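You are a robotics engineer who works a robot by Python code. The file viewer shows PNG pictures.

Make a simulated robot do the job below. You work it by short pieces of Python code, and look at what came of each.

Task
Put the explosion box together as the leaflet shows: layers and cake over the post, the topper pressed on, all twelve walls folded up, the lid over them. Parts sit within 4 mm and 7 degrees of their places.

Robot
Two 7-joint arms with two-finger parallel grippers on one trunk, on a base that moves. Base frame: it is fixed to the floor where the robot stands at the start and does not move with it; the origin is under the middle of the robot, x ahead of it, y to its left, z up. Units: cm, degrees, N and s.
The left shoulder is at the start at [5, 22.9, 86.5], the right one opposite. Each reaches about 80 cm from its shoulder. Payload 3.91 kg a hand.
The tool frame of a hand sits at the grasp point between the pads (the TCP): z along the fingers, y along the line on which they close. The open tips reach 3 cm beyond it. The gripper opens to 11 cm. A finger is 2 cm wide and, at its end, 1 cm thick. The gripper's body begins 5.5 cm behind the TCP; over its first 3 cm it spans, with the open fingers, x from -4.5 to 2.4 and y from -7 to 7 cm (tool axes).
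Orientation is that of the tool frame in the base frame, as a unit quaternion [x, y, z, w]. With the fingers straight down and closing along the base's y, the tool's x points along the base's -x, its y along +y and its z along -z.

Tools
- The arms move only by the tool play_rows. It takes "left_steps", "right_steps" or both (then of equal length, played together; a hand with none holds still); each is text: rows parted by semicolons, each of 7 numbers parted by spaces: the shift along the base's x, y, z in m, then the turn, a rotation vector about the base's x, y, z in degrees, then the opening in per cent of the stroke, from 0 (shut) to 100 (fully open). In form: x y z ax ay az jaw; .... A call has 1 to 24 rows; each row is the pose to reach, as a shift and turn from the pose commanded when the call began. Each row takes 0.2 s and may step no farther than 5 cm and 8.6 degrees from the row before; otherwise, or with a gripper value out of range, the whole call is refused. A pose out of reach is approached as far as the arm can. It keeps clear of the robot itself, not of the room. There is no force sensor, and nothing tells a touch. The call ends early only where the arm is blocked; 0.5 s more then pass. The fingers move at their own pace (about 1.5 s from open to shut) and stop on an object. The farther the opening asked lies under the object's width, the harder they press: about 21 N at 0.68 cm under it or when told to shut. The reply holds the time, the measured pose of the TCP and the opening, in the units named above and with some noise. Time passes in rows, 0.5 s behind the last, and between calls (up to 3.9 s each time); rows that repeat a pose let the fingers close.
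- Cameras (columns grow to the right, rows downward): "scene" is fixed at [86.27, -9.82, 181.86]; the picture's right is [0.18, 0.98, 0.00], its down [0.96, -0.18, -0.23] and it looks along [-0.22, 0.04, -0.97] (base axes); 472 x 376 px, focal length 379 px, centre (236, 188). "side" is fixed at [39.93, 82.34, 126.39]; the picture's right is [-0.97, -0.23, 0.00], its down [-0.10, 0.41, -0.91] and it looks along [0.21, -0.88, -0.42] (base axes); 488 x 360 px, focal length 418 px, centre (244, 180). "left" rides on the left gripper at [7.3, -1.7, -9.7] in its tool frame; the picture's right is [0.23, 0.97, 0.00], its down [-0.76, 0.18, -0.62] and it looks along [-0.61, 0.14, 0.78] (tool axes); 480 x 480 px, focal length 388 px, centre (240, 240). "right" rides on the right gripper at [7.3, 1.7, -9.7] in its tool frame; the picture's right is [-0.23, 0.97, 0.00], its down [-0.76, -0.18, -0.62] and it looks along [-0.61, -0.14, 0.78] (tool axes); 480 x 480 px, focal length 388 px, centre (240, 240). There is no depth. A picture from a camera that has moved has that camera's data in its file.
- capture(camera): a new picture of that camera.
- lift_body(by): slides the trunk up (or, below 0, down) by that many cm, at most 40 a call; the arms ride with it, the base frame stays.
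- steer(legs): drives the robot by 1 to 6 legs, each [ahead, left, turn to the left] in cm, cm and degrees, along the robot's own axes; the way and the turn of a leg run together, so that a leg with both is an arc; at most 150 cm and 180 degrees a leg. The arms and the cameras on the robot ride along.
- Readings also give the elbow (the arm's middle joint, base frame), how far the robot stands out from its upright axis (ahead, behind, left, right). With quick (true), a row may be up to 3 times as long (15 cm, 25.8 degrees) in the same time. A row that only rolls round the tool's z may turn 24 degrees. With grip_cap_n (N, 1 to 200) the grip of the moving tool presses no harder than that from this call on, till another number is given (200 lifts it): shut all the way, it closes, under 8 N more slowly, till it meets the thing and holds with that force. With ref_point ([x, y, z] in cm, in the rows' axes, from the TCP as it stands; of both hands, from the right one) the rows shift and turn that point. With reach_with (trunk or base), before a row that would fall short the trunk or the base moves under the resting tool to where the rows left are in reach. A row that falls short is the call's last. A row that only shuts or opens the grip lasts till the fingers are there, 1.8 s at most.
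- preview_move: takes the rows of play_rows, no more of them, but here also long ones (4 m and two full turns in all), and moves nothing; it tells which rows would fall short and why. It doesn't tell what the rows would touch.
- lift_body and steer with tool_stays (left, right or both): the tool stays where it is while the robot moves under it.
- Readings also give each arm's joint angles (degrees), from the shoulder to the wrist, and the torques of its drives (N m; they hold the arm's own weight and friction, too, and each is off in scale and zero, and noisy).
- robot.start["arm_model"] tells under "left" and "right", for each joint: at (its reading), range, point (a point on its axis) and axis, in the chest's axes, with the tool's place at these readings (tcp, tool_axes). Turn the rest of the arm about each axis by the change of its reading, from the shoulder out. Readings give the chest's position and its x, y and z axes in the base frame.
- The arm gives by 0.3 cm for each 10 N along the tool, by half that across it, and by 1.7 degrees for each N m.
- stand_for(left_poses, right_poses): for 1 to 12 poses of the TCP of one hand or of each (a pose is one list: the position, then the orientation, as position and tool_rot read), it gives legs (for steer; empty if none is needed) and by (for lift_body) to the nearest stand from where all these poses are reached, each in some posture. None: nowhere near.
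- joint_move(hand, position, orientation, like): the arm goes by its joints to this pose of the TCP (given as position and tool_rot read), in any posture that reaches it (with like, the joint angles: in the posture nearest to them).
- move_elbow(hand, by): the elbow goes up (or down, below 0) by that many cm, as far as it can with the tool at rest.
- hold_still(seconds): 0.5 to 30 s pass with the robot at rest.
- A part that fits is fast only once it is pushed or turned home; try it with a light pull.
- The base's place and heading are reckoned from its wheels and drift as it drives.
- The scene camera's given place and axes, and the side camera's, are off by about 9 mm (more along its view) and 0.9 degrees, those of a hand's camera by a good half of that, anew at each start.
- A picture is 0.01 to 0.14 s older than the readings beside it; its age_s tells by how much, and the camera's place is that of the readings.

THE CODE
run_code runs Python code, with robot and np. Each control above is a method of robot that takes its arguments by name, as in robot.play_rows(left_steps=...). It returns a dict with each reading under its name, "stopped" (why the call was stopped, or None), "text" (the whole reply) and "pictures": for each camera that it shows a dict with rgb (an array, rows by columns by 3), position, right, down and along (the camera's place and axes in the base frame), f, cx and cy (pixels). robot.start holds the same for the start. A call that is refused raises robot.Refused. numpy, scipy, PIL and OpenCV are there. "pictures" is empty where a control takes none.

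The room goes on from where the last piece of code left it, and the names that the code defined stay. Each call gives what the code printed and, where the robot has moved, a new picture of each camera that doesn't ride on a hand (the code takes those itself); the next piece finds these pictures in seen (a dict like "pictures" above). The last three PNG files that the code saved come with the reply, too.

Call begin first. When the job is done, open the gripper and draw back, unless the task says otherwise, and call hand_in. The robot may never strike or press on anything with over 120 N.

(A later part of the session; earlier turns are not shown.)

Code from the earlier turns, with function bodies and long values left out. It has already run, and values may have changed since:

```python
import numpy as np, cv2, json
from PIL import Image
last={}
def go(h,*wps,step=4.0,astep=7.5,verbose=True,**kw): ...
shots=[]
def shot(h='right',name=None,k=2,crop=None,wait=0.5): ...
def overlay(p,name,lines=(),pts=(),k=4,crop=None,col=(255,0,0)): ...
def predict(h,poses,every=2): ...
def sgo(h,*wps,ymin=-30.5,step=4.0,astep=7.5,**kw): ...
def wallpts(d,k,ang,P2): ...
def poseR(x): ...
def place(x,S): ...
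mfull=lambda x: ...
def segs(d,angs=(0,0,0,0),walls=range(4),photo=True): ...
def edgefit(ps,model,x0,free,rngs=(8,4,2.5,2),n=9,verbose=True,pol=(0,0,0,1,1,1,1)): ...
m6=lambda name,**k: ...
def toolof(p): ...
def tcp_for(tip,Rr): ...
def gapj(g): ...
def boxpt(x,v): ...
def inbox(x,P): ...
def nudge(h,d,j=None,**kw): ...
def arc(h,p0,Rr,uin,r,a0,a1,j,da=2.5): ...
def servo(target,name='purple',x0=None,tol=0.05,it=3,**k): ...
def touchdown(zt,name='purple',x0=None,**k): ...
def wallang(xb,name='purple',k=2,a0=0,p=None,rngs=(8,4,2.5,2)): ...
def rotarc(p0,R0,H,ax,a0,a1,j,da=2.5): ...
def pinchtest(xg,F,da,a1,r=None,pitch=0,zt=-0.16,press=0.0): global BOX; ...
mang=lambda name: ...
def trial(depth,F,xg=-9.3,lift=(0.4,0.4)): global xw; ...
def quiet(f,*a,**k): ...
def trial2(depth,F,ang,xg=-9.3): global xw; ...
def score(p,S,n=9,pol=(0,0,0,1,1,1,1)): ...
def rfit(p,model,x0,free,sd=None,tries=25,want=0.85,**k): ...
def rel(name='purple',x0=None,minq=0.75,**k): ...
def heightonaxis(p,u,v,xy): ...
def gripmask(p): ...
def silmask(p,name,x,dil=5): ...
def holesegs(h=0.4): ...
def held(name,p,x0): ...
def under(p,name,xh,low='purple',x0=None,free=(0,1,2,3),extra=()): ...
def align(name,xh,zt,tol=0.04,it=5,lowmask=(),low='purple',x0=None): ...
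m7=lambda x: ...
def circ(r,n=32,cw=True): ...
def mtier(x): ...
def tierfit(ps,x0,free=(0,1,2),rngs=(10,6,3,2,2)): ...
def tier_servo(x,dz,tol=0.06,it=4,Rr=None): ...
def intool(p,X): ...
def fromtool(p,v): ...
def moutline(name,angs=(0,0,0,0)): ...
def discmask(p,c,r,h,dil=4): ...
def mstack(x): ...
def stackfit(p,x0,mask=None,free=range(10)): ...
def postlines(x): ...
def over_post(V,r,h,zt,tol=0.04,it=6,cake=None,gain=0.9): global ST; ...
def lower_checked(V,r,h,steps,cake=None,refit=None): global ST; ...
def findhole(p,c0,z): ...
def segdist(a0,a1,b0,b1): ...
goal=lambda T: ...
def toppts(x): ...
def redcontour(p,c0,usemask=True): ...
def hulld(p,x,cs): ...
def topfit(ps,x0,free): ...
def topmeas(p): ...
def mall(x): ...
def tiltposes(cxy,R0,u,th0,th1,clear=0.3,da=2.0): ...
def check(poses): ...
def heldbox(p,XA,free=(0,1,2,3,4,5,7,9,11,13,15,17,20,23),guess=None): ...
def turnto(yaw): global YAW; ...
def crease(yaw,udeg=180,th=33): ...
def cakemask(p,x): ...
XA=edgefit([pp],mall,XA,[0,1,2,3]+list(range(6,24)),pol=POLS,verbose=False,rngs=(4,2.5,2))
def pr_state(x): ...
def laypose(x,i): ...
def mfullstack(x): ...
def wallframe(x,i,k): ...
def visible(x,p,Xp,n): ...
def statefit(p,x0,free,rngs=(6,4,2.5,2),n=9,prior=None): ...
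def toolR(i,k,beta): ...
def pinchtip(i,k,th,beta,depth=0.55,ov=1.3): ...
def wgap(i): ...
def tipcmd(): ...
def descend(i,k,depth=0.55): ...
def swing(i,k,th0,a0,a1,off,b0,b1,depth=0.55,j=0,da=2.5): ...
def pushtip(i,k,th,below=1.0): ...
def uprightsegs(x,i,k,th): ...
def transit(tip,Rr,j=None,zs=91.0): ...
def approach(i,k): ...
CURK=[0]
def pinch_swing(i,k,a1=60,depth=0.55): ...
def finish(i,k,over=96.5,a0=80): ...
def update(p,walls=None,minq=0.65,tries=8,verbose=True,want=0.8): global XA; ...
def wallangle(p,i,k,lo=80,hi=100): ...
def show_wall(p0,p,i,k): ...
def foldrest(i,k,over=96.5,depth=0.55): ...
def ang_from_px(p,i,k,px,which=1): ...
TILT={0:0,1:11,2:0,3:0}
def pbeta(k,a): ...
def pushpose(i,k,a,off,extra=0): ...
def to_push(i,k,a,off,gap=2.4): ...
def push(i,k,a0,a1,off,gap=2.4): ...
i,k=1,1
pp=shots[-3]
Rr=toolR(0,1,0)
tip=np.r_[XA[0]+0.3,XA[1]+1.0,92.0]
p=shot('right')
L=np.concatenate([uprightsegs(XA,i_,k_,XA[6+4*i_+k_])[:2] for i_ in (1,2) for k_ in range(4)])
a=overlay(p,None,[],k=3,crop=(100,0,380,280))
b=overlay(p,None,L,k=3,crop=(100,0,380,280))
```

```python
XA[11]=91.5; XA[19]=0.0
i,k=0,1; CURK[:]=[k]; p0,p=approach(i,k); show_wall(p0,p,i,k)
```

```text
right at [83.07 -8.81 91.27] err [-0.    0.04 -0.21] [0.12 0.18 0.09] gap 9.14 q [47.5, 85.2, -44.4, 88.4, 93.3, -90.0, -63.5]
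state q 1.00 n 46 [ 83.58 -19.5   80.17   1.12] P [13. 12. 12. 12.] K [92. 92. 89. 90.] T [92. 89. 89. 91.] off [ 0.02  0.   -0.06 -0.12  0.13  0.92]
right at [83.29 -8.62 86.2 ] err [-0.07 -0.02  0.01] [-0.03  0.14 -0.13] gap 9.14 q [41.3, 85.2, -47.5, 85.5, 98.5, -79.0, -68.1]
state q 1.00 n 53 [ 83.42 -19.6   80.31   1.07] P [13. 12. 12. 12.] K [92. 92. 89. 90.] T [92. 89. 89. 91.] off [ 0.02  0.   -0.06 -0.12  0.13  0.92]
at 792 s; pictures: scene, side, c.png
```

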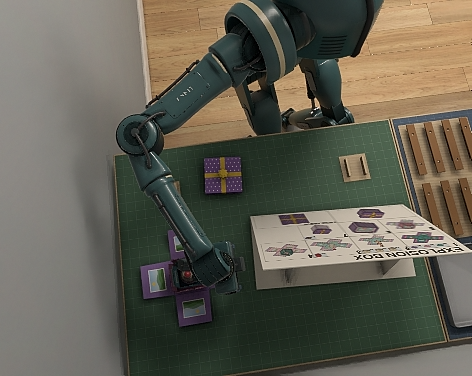

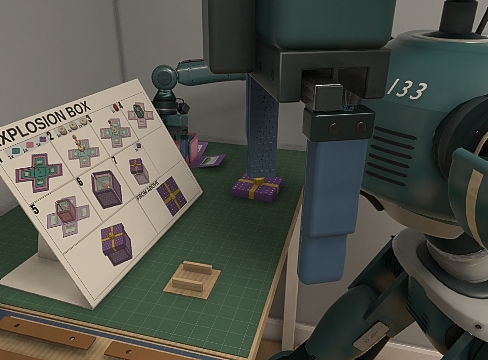

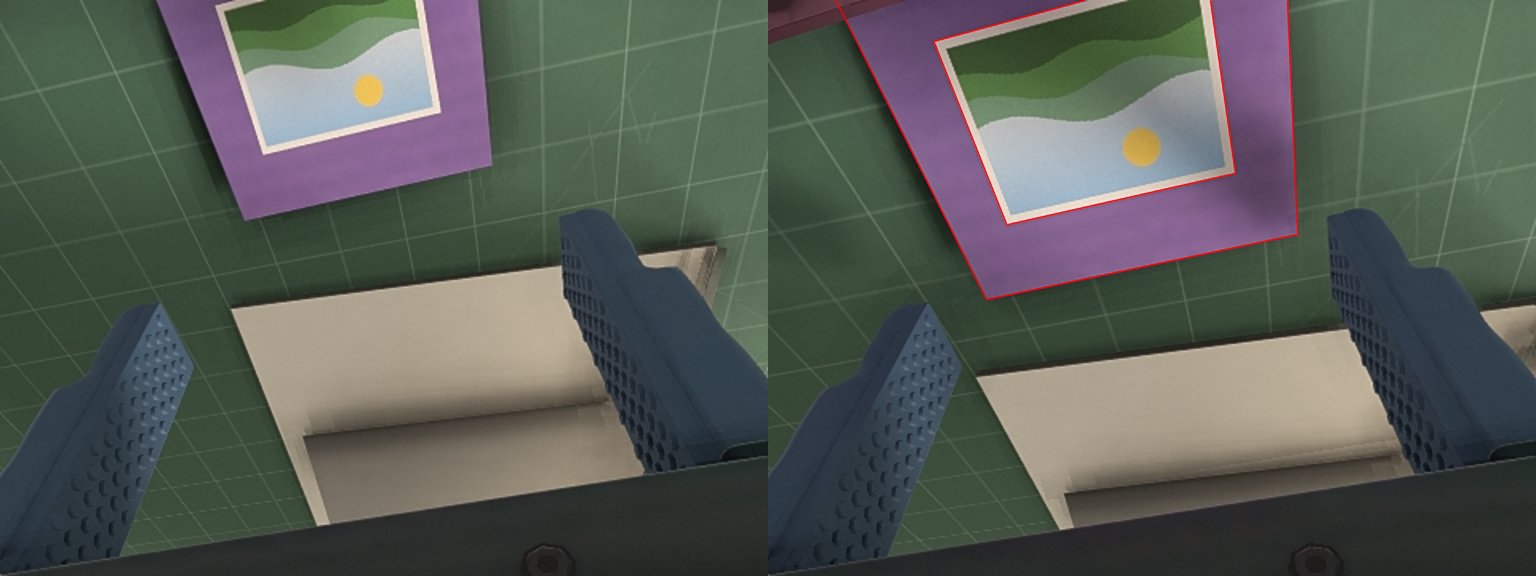

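```python
off=pinch_swing(i,k,depth=0.55)
```

```text
state q 1.00 n 57 [ 83.35 -19.64  80.24   1.03] P [13. 12. 12. 12.] K [92. 92. 89. 90.] T [92. 89. 89. 91.] off [ 0.02  0.   -0.06 -0.12  0.13  0.92]
descended; tip error [0.01 0.07 0.1 ]
gaps [8.24, 8.24, 8.24]
at 802 s; pictures: scene, side, a.png
```

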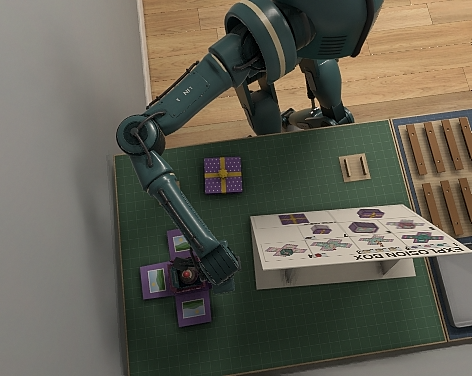

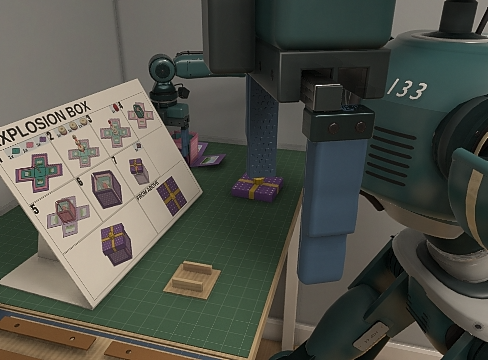

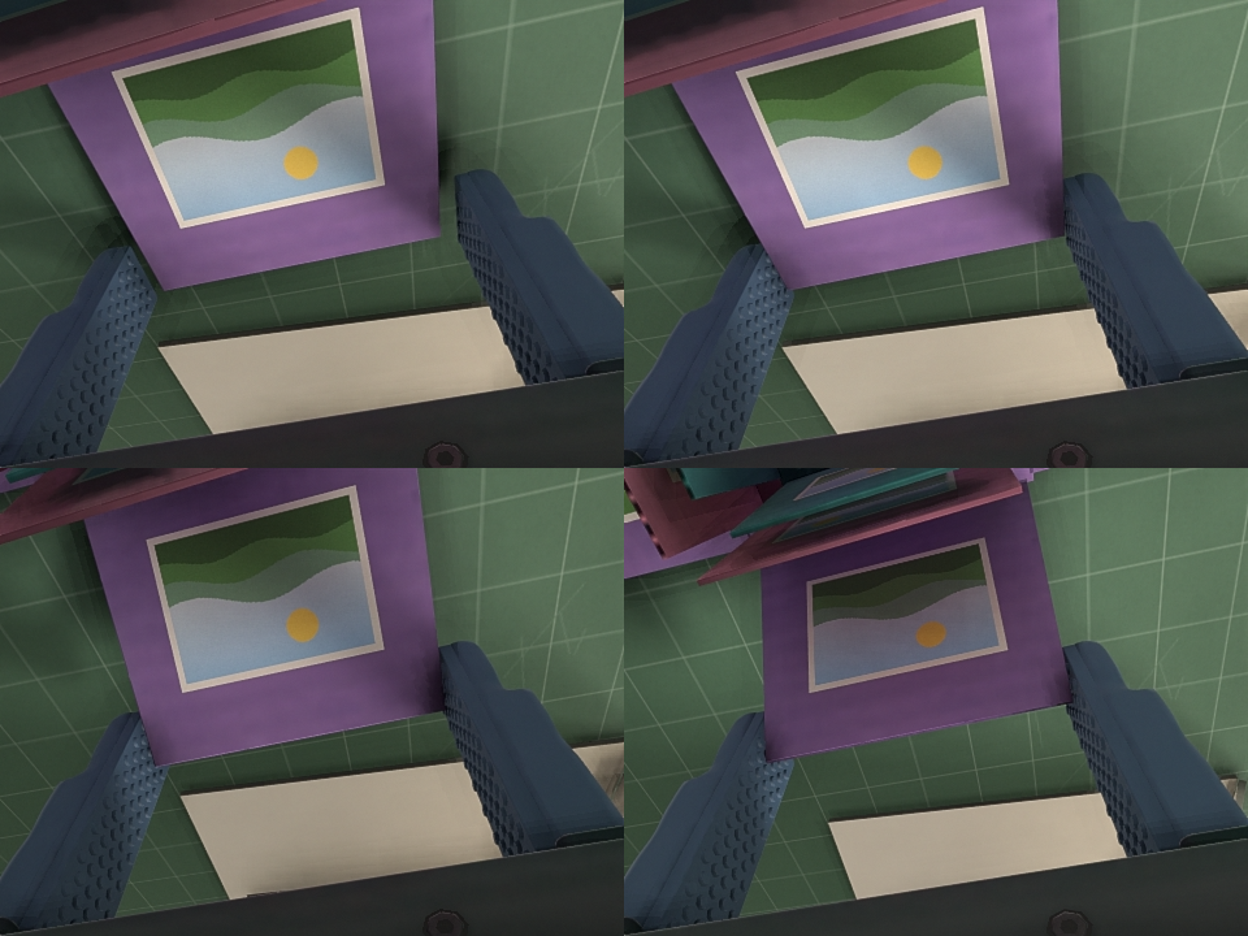

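```python
to_push(i,k,50,off); push(i,k,50,80,off); XA[6+4*i+k]=80
p=shot('right'); 
L=np.concatenate([uprightsegs(XA,i_,k_,XA[6+4*i_+k_]) for i_ in (0,1,2) for k_ in range(4) if XA[6+4*i_+k_]>50])
a=overlay(p,None,[],k=1.8,crop=(0,0,480,360)); b=overlay(p,None,L,k=1.8,crop=(0,0,480,360)); Image.fromarray(np.hstack([a,b])).save('a.png')
```

```text
at 808 s; pictures: scene, side, a.png
```

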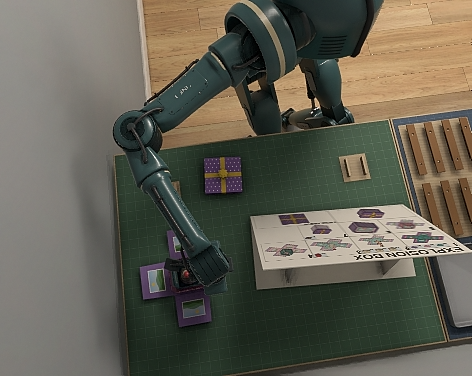

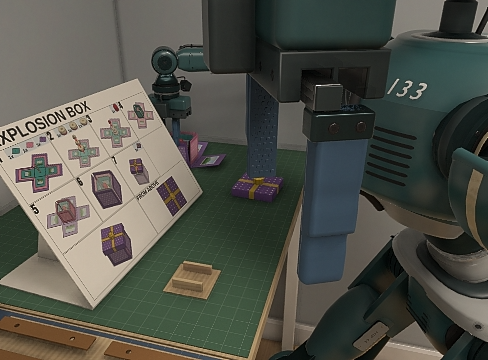

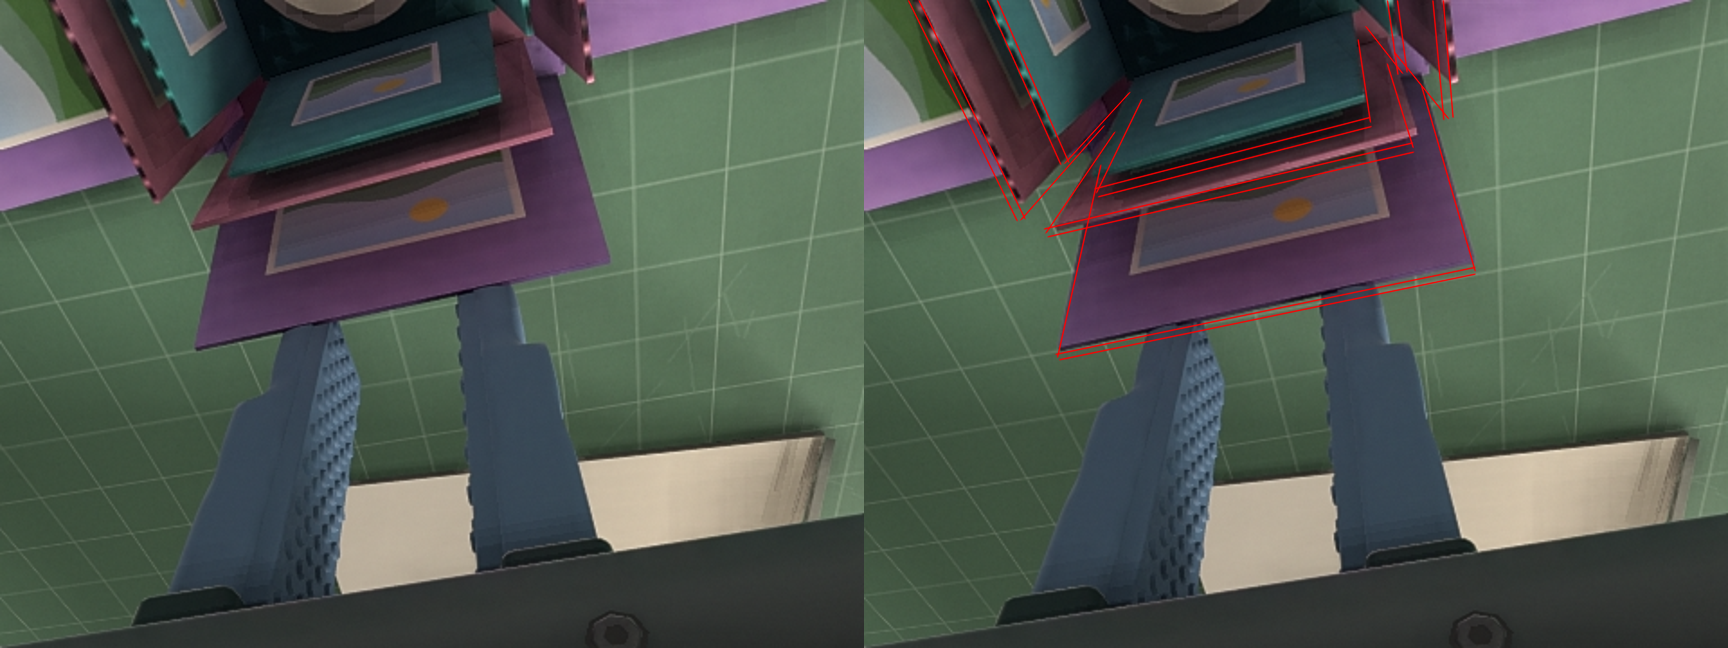

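```python
def showup(p,name,crop=(0,0,480,360),kk=1.8):
    L=np.concatenate([uprightsegs(XA,i_,k_,XA[6+4*i_+k_])[:2] for i_ in (0,1,2) for k_ in range(4) if XA[6+4*i_+k_]>50])
    L2=[s for k_ in range(4) if XA[6+k_]<50 for s in mfullstack(XA)[7*k_:7*k_+7]]
    a=overlay(p,None,[],k=kk,crop=crop); b=overlay(p,None,list(L)+L2,k=kk,crop=crop); Image.fromarray(np.hstack([a,b])).save(name+'.png')
print(pushtip(i,k,80)-toolof(p)[0], off)
off=tipcmd()-toolof(p)[0]
push(i,k,80,96,off); XA[6+4*i+k]=96; p=shot('right'); CURK[:]=[]
try: update(p)
except Exception as e: print(e)
print(pushtip(i,k,96)-toolof(p)[0]); showup(p,'a')
```

```text
[-0.05  0.03 -0.04] [ 0.03 -0.11 -0.1 ]
state q 1.00 n 33 [ 83.33 -19.71  80.29   1.25] P [13. 96. 12. 12.] K [92. 92. 89. 90.] T [92. 89. 89. 91.] off [ 0.02  0.   -0.06 -0.12  0.13  0.92]
[ 0.01 -0.17  0.07]
at 810 s; pictures: scene, side, a.png
```

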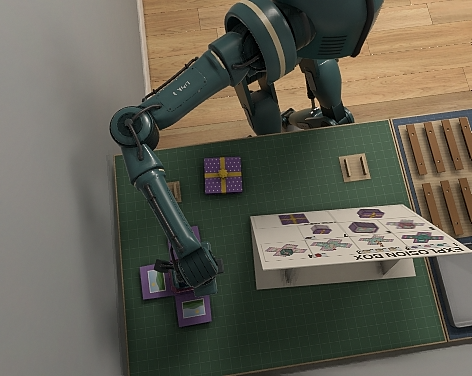

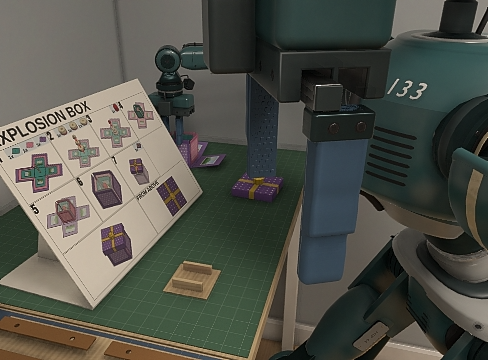

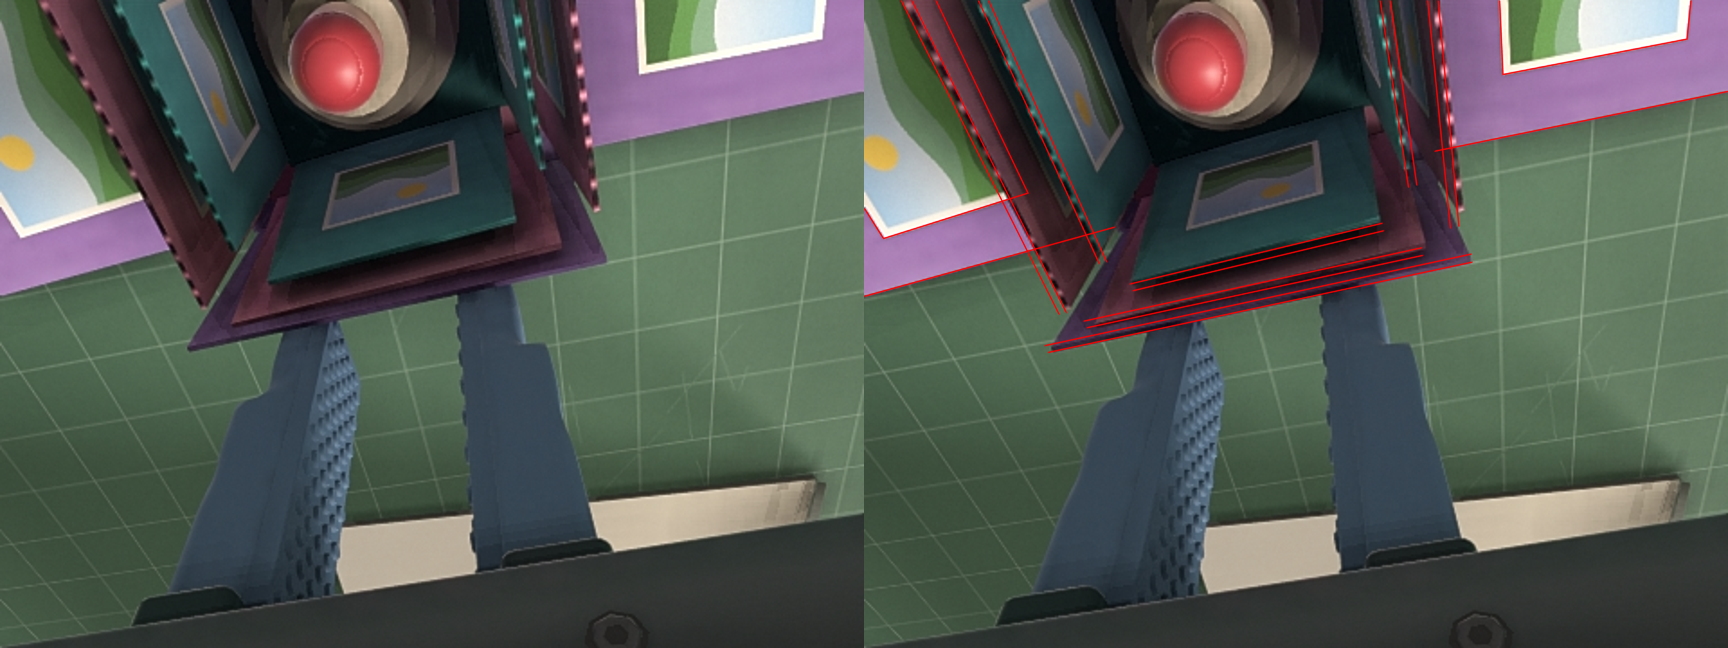

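```python
H_,u_,v_,z_,_=wallframe(XA,i,k)
nudge('right',-u_*0.15); p3=shot('right')
nudge('right',u_*1.4); nudge('right',[0,0,3.0]); nudge('right',-u_*3.5,j=gapj(9)); XA[6+4*i+k]=91
p=shot('right'); CURK[:]=[0,2]; update(p); showup(p,'a',crop=(60,0,420,270),kk=2.4)
```

```text
state q 1.00 n 70 [ 83.33 -19.75  80.24   1.28] P [13. 91. 12. 12.] K [92. 92. 89. 90.] T [92. 89. 89. 91.] off [ 0.02  0.   -0.06 -0.12  0.13  0.92]
at 814 s; pictures: scene, side, a.png
```

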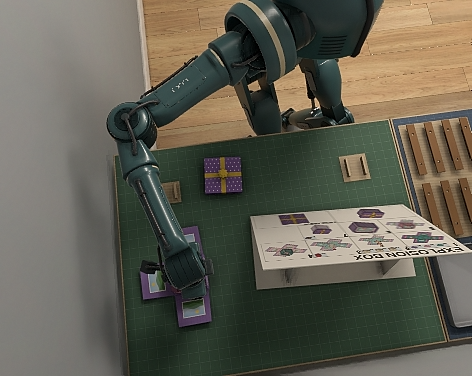

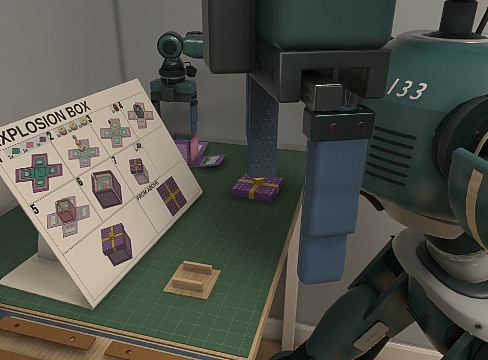

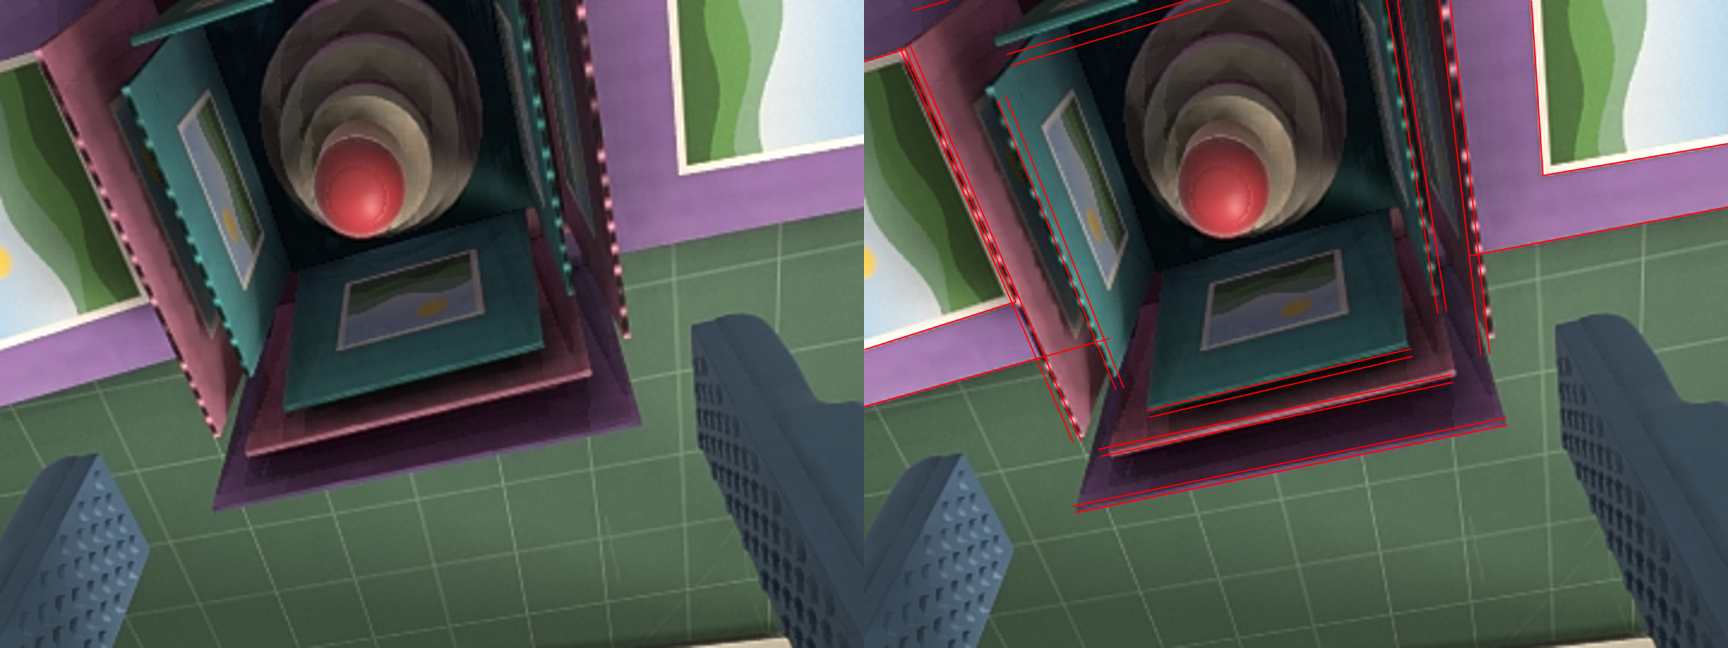

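```python
i,k=0,0; CURK[:]=[k]; p0,p=approach(i,k); show_wall(p0,p,i,k)
```

```text
right at [ 94.   -19.7   91.43] err [ 0.04 -0.19 -0.04] [ 0.15 -0.06 -0.01] gap 9.08 q [60.1, 67.7, -37.2, 48.5, 65.5, -93.0, -2.2]
state q 1.00 n 47 [ 83.29 -19.91  80.35   1.27] P [13. 91. 12. 12.] K [92. 92. 89. 90.] T [92. 89. 89. 91.] off [ 0.02  0.   -0.06 -0.12  0.13  0.92]
right at [ 93.94 -19.64  86.3 ] err [-0.2   0.03 -0.13] [ 0.1   0.25 -0.1 ] gap 9.08 q [46.2, 70.8, -34.7, 54.8, 71.4, -80.0, 1.5]
state q 1.00 n 57 [ 83.39 -19.82  80.27   1.22] P [12. 91. 12. 12.] K [92. 92. 89. 90.] T [92. 89. 89. 91.] off [ 0.02  0.   -0.06 -0.12  0.13  0.92]
at 821 s; pictures: scene, side, c.png
```

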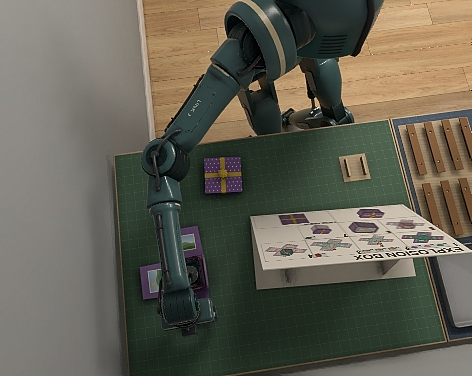

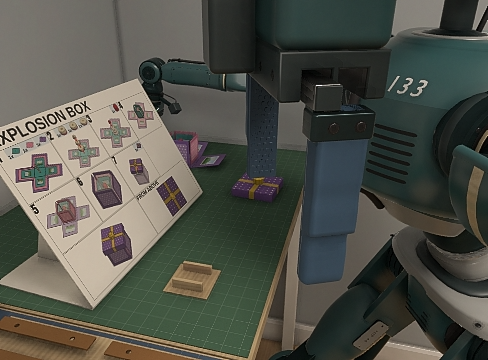

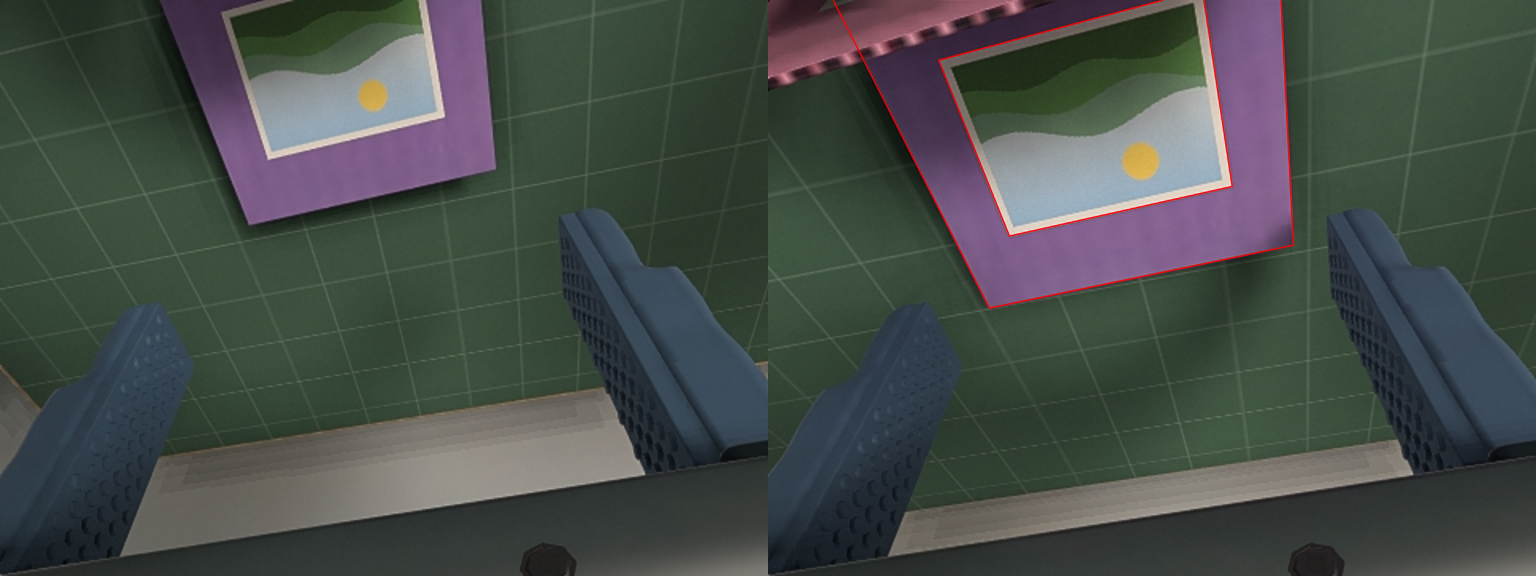

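```python
off=pinch_swing(i,k,depth=0.55)
to_push(i,k,50,off); push(i,k,50,80,off); XA[6+4*i+k]=80
p=shot('right'); off=tipcmd()-toolof(p)[0]
push(i,k,80,95,off); XA[6+4*i+k]=95; p=shot('right'); CURK[:]=[]
try: update(p)
except Exception as e: print(e)
print(pushtip(i,k,95)-toolof(p)[0],wallangle(p,i,k,88,103)); showup(p,'b')
```

```text
state q 1.00 n 56 [ 83.35 -19.88  80.21   1.18] P [12. 91. 12. 12.] K [92. 92. 89. 90.] T [92. 89. 89. 91.] off [ 0.02  0.   -0.06 -0.12  0.13  0.92]
descended; tip error [-0.2  -0.05 -0.16]
gaps [8.23, 8.23, 8.23]
state q 1.00 n 13 [ 82.77 -19.95  80.22   1.03] P [95. 91. 12. 12.] K [92. 92. 89. 90.] T [92. 89. 89. 91.] off [ 0.02  0.   -0.06 -0.12  0.13  0.92]
[-0.48  0.03 -0.02] (92.0, 19.3)
at 840 s; pictures: scene, side, a.png, b.png
```

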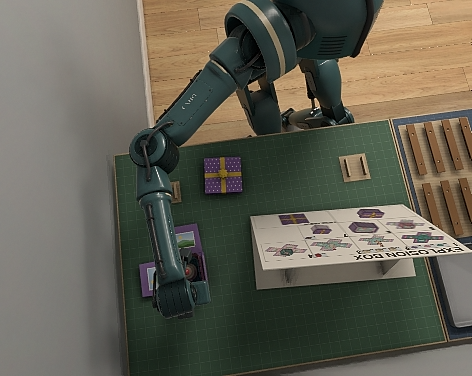

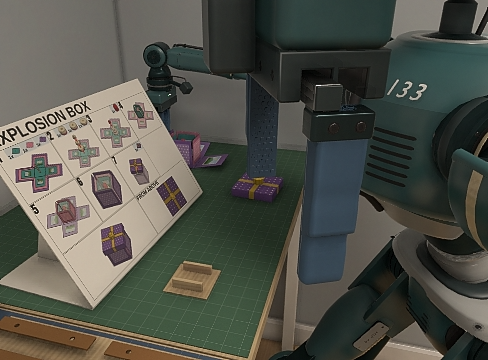

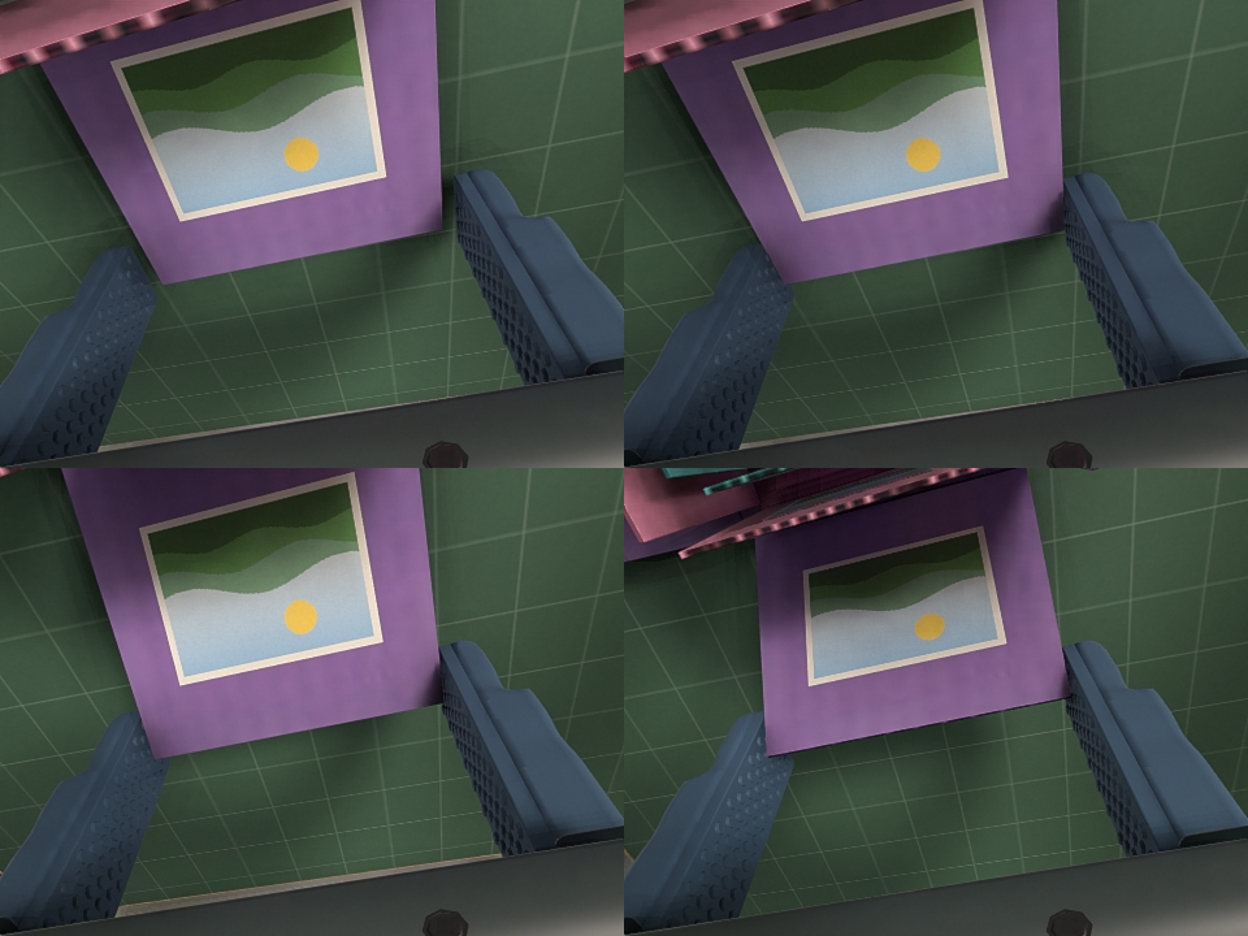

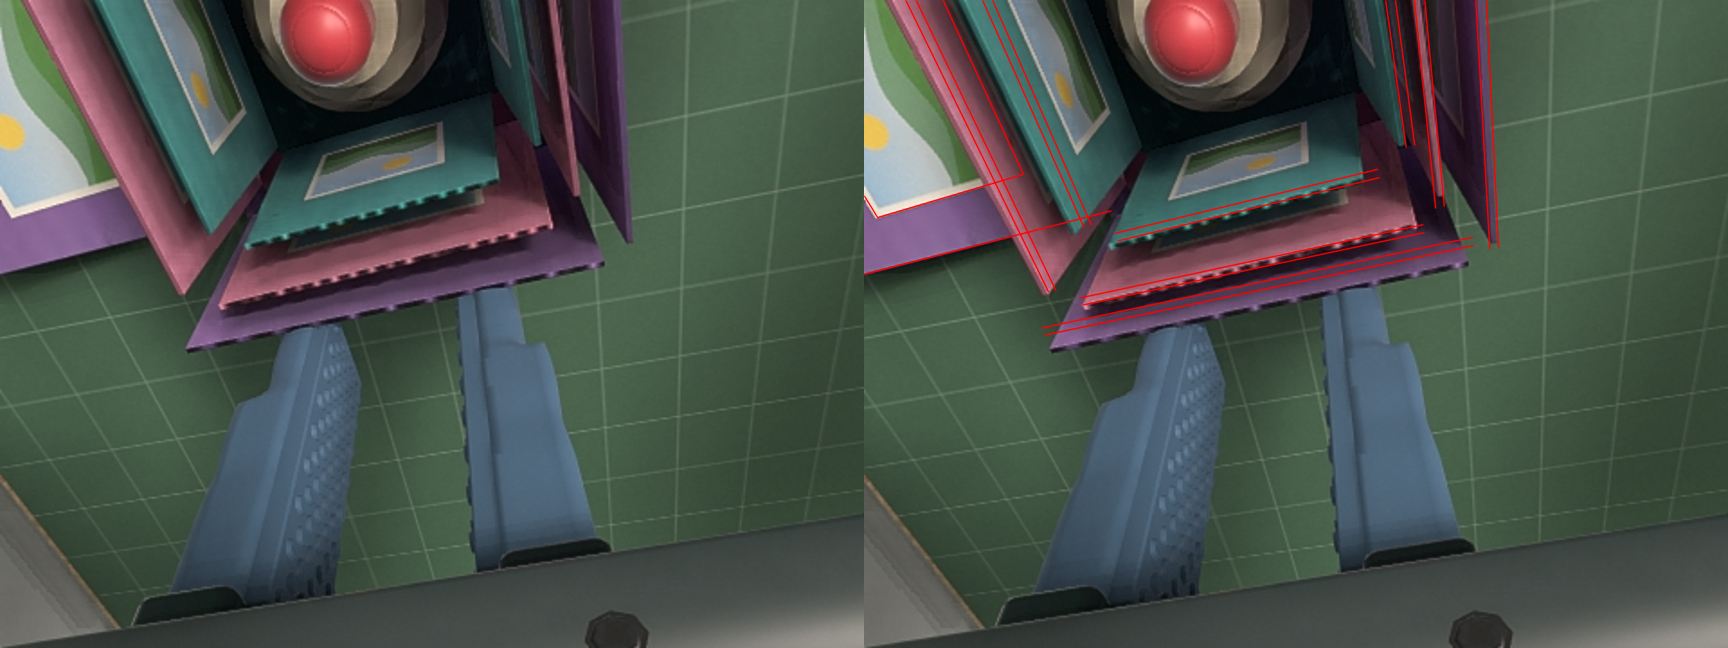

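```python
off=tipcmd()-toolof(p)[0]
push(i,k,92,97,off); XA[6+4*i+k]=97; p3=shot('right'); update(p3)
print(pushtip(i,k,97)-toolof(p3)[0],wallangle(p3,i,k,88,103)); showup(p3,'a')
H_,u_,v_,z_,_=wallframe(XA,i,k)
nudge('right',u_*1.4); nudge('right',[0,0,3.0]); nudge('right',-u_*4.5,j=gapj(9)); XA[6+4*i+k]=91
p=shot('right'); CURK[:]=[3]; update(p); print(wallangle(p,i,k,84,98)); showup(p,'b',crop=(60,0,420,270),kk=2.4)
```

```text
state q 1.00 n 14 [ 82.78 -19.94  80.12   1.  ] P [97. 91. 12. 12.] K [92. 92. 89. 90.] T [92. 89. 89. 91.] off [ 0.02  0.   -0.06 -0.12  0.13  0.92]
[-0.   -0.11 -0.01] (97.7, 19.6)
state q 1.00 n 46 [ 82.71 -19.84  80.27   1.32] P [91. 91. 12. 10.] K [92. 92. 89. 90.] T [92. 89. 89. 91.] off [ 0.02  0.   -0.06 -0.12  0.13  0.92]
(91.7, 16.8)
at 843 s; pictures: scene, side, a.png, b.png
```

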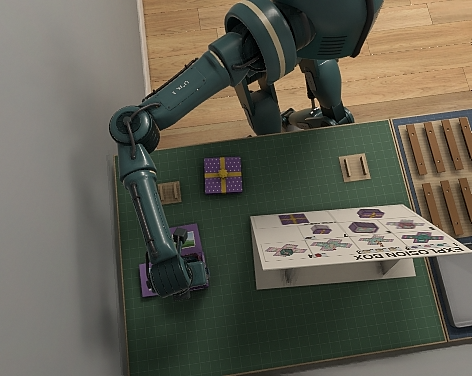

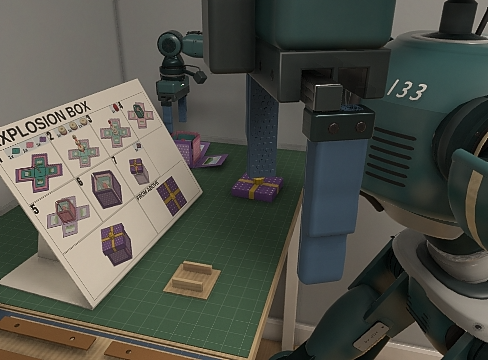

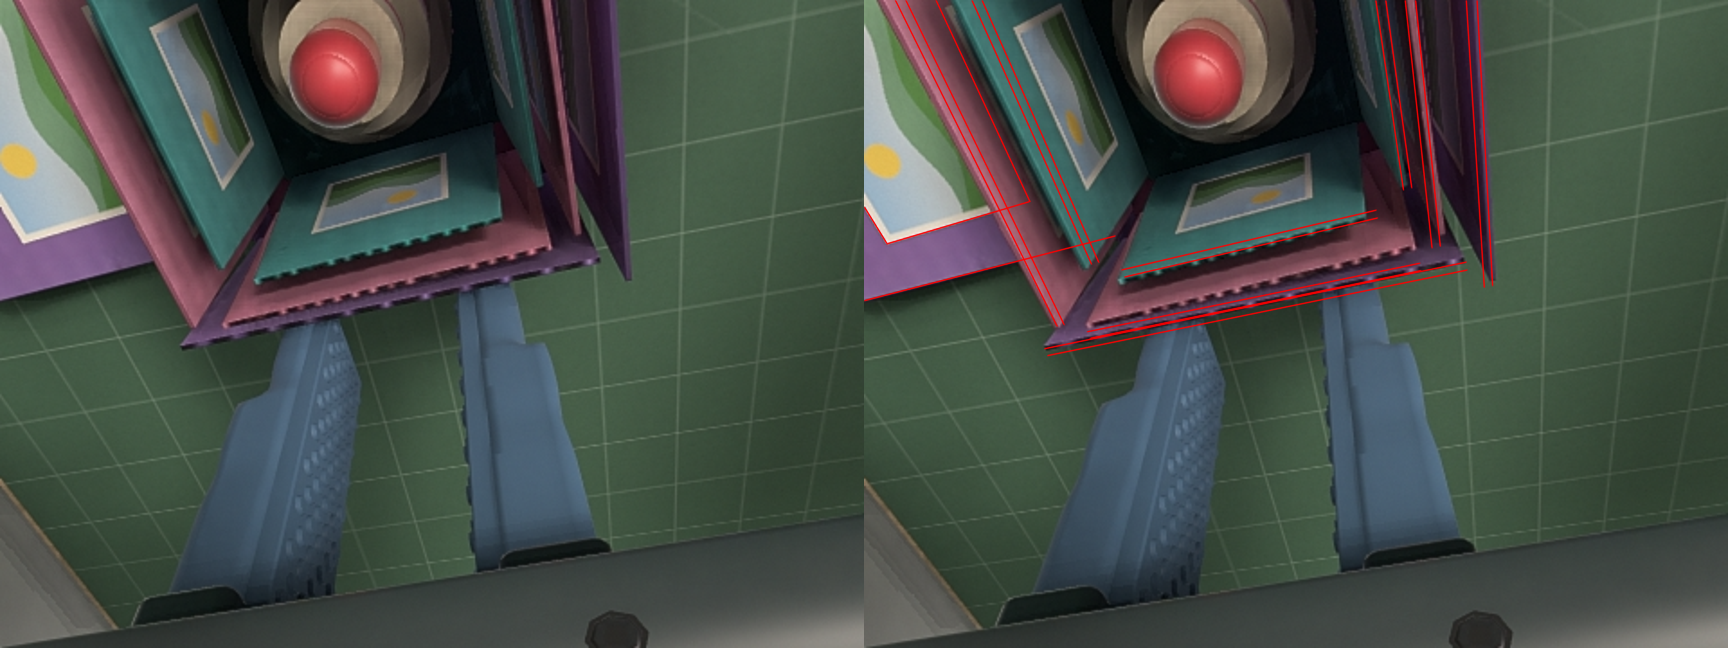

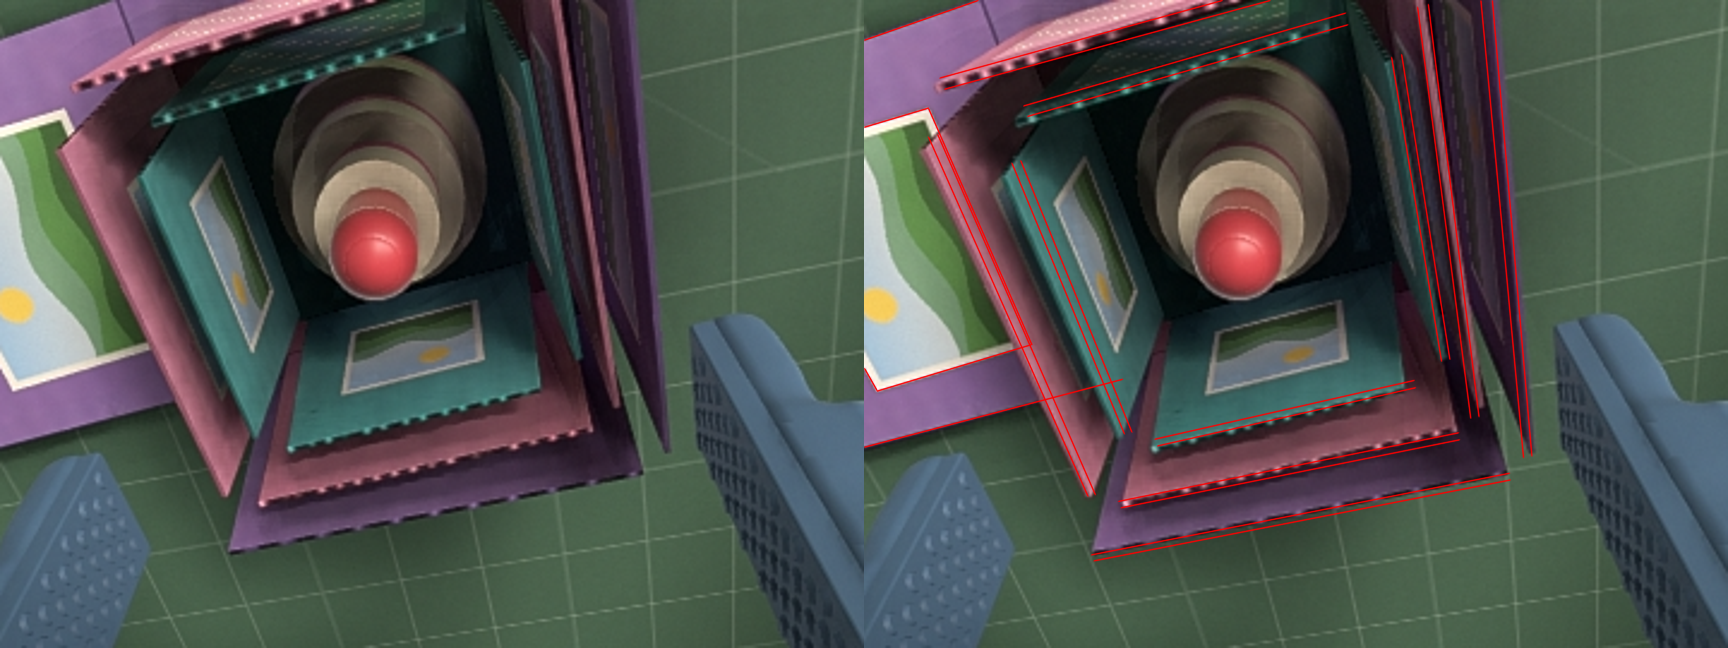

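```python
XA[6]=91.7; XA[22]=-0.05; XA[21]=-0.05; XA[19]=-0.05
i,k=0,3; CURK[:]=[k]; p0,p=approach(i,k); show_wall(p0,p,i,k)
```

```text
right at [ 82.81 -30.63  91.62] err [-0.15  0.03  0.14] [ 0.28  0.06 -0.26] gap 9.06 q [35.8, 93.6, -40.2, 63.1, 88.7, -87.1, 85.7]
state q 1.00 n 48 [ 82.52 -20.    80.25   1.26] P [92. 91. 12. 11.] K [92. 92. 89. 90.] T [92. 89. 89. 91.] off [ 0.02 -0.05 -0.06 -0.05 -0.05  0.92]
right at [ 82.62 -31.15  86.14] err [-0.15 -0.06  0.07] [-0.01  0.05  0.2 ] gap 9.06 q [31.3, 92.5, -45.9, 64.9, 87.5, -77.6, 89.1]
state q 1.00 n 54 [ 82.6  -19.92  80.2    1.28] P [92. 91. 12. 10.] K [92. 92. 89. 90.] T [92. 89. 89. 91.] off [ 0.02 -0.05 -0.06 -0.05 -0.05  0.92]
at 850 s; pictures: scene, side, c.png
```

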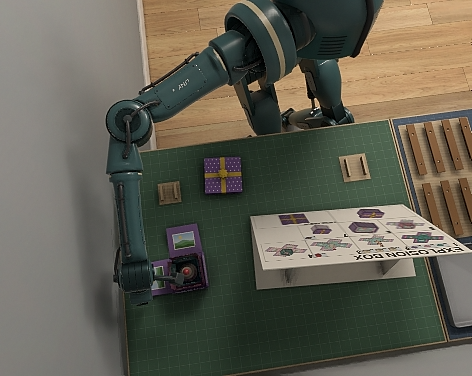

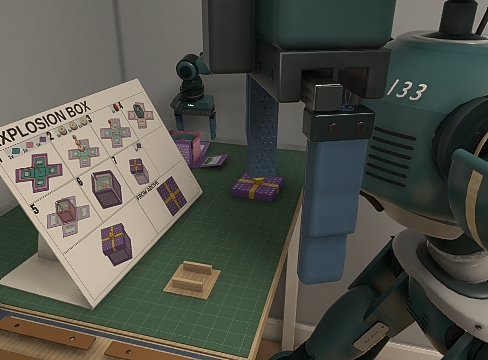

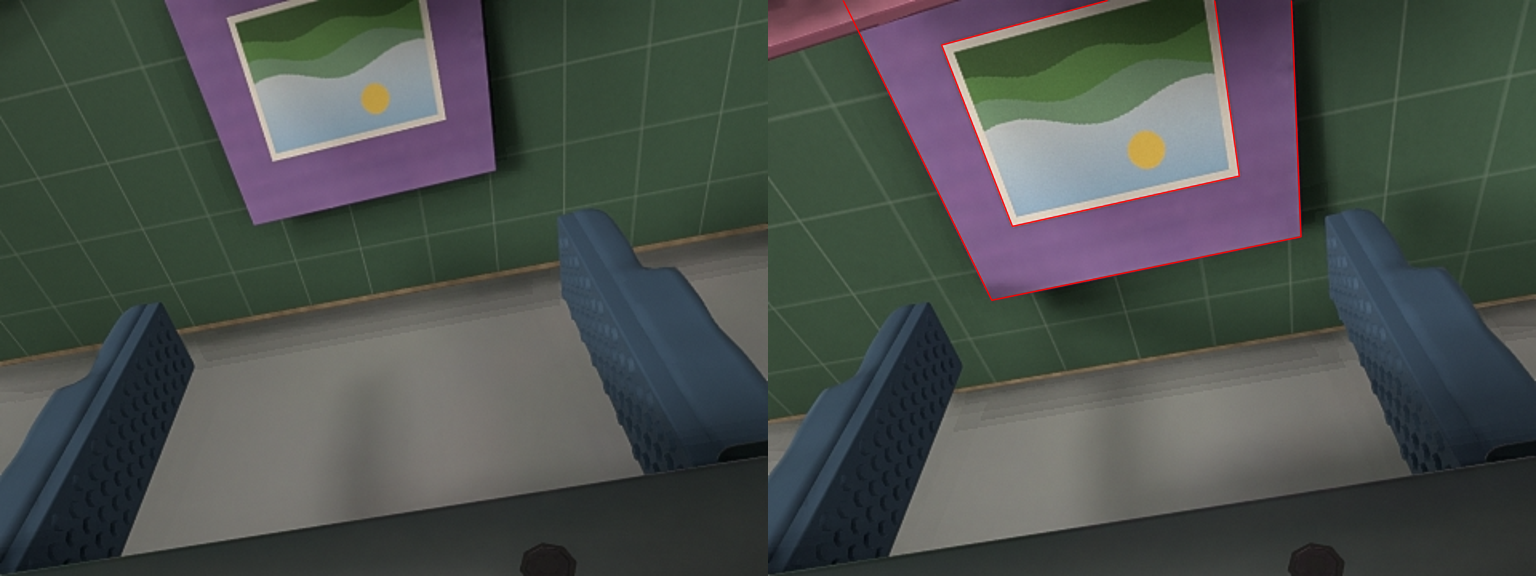

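```python
print(last['right_elbow'])
TILT[3]=8
off=pinch_swing(i,k,depth=0.55); print(last['right_elbow'])
to_push(i,k,50,off); print(last['right_elbow']); push(i,k,50,80,off); XA[6+4*i+k]=80
p=shot('right'); off=tipcmd()-toolof(p)[0]
push(i,k,80,93,off); XA[6+4*i+k]=93; p=shot('right'); CURK[:]=[]
try: update(p)
except Exception as e: print(e)
print(pushtip(i,k,93)-toolof(p)[0]); showup(p,'b')
```

```text
[53.43, -24.97, 110.79]
state q 1.00 n 57 [ 82.58 -19.85  80.29   1.29] P [92. 91. 12. 10.] K [92. 92. 89. 90.] T [92. 89. 89. 91.] off [ 0.02 -0.05 -0.06 -0.05 -0.05  0.92]
descended; tip error [-0.1   0.21  0.01]
gaps [8.23, 8.23, 8.23]
[53.49, -24.9, 111.46]
[52.95, -24.78, 111.2]
state q 1.00 n 12 [ 82.56 -19.72  80.32   1.42] P [92. 91. 12. 93.] K [92. 92. 89. 90.] T [92. 89. 89. 91.] off [ 0.02 -0.05 -0.06 -0.05 -0.05  0.92]
[-0.11  0.2   0.03]
at 868 s; pictures: scene, side, a.png, b.png
```

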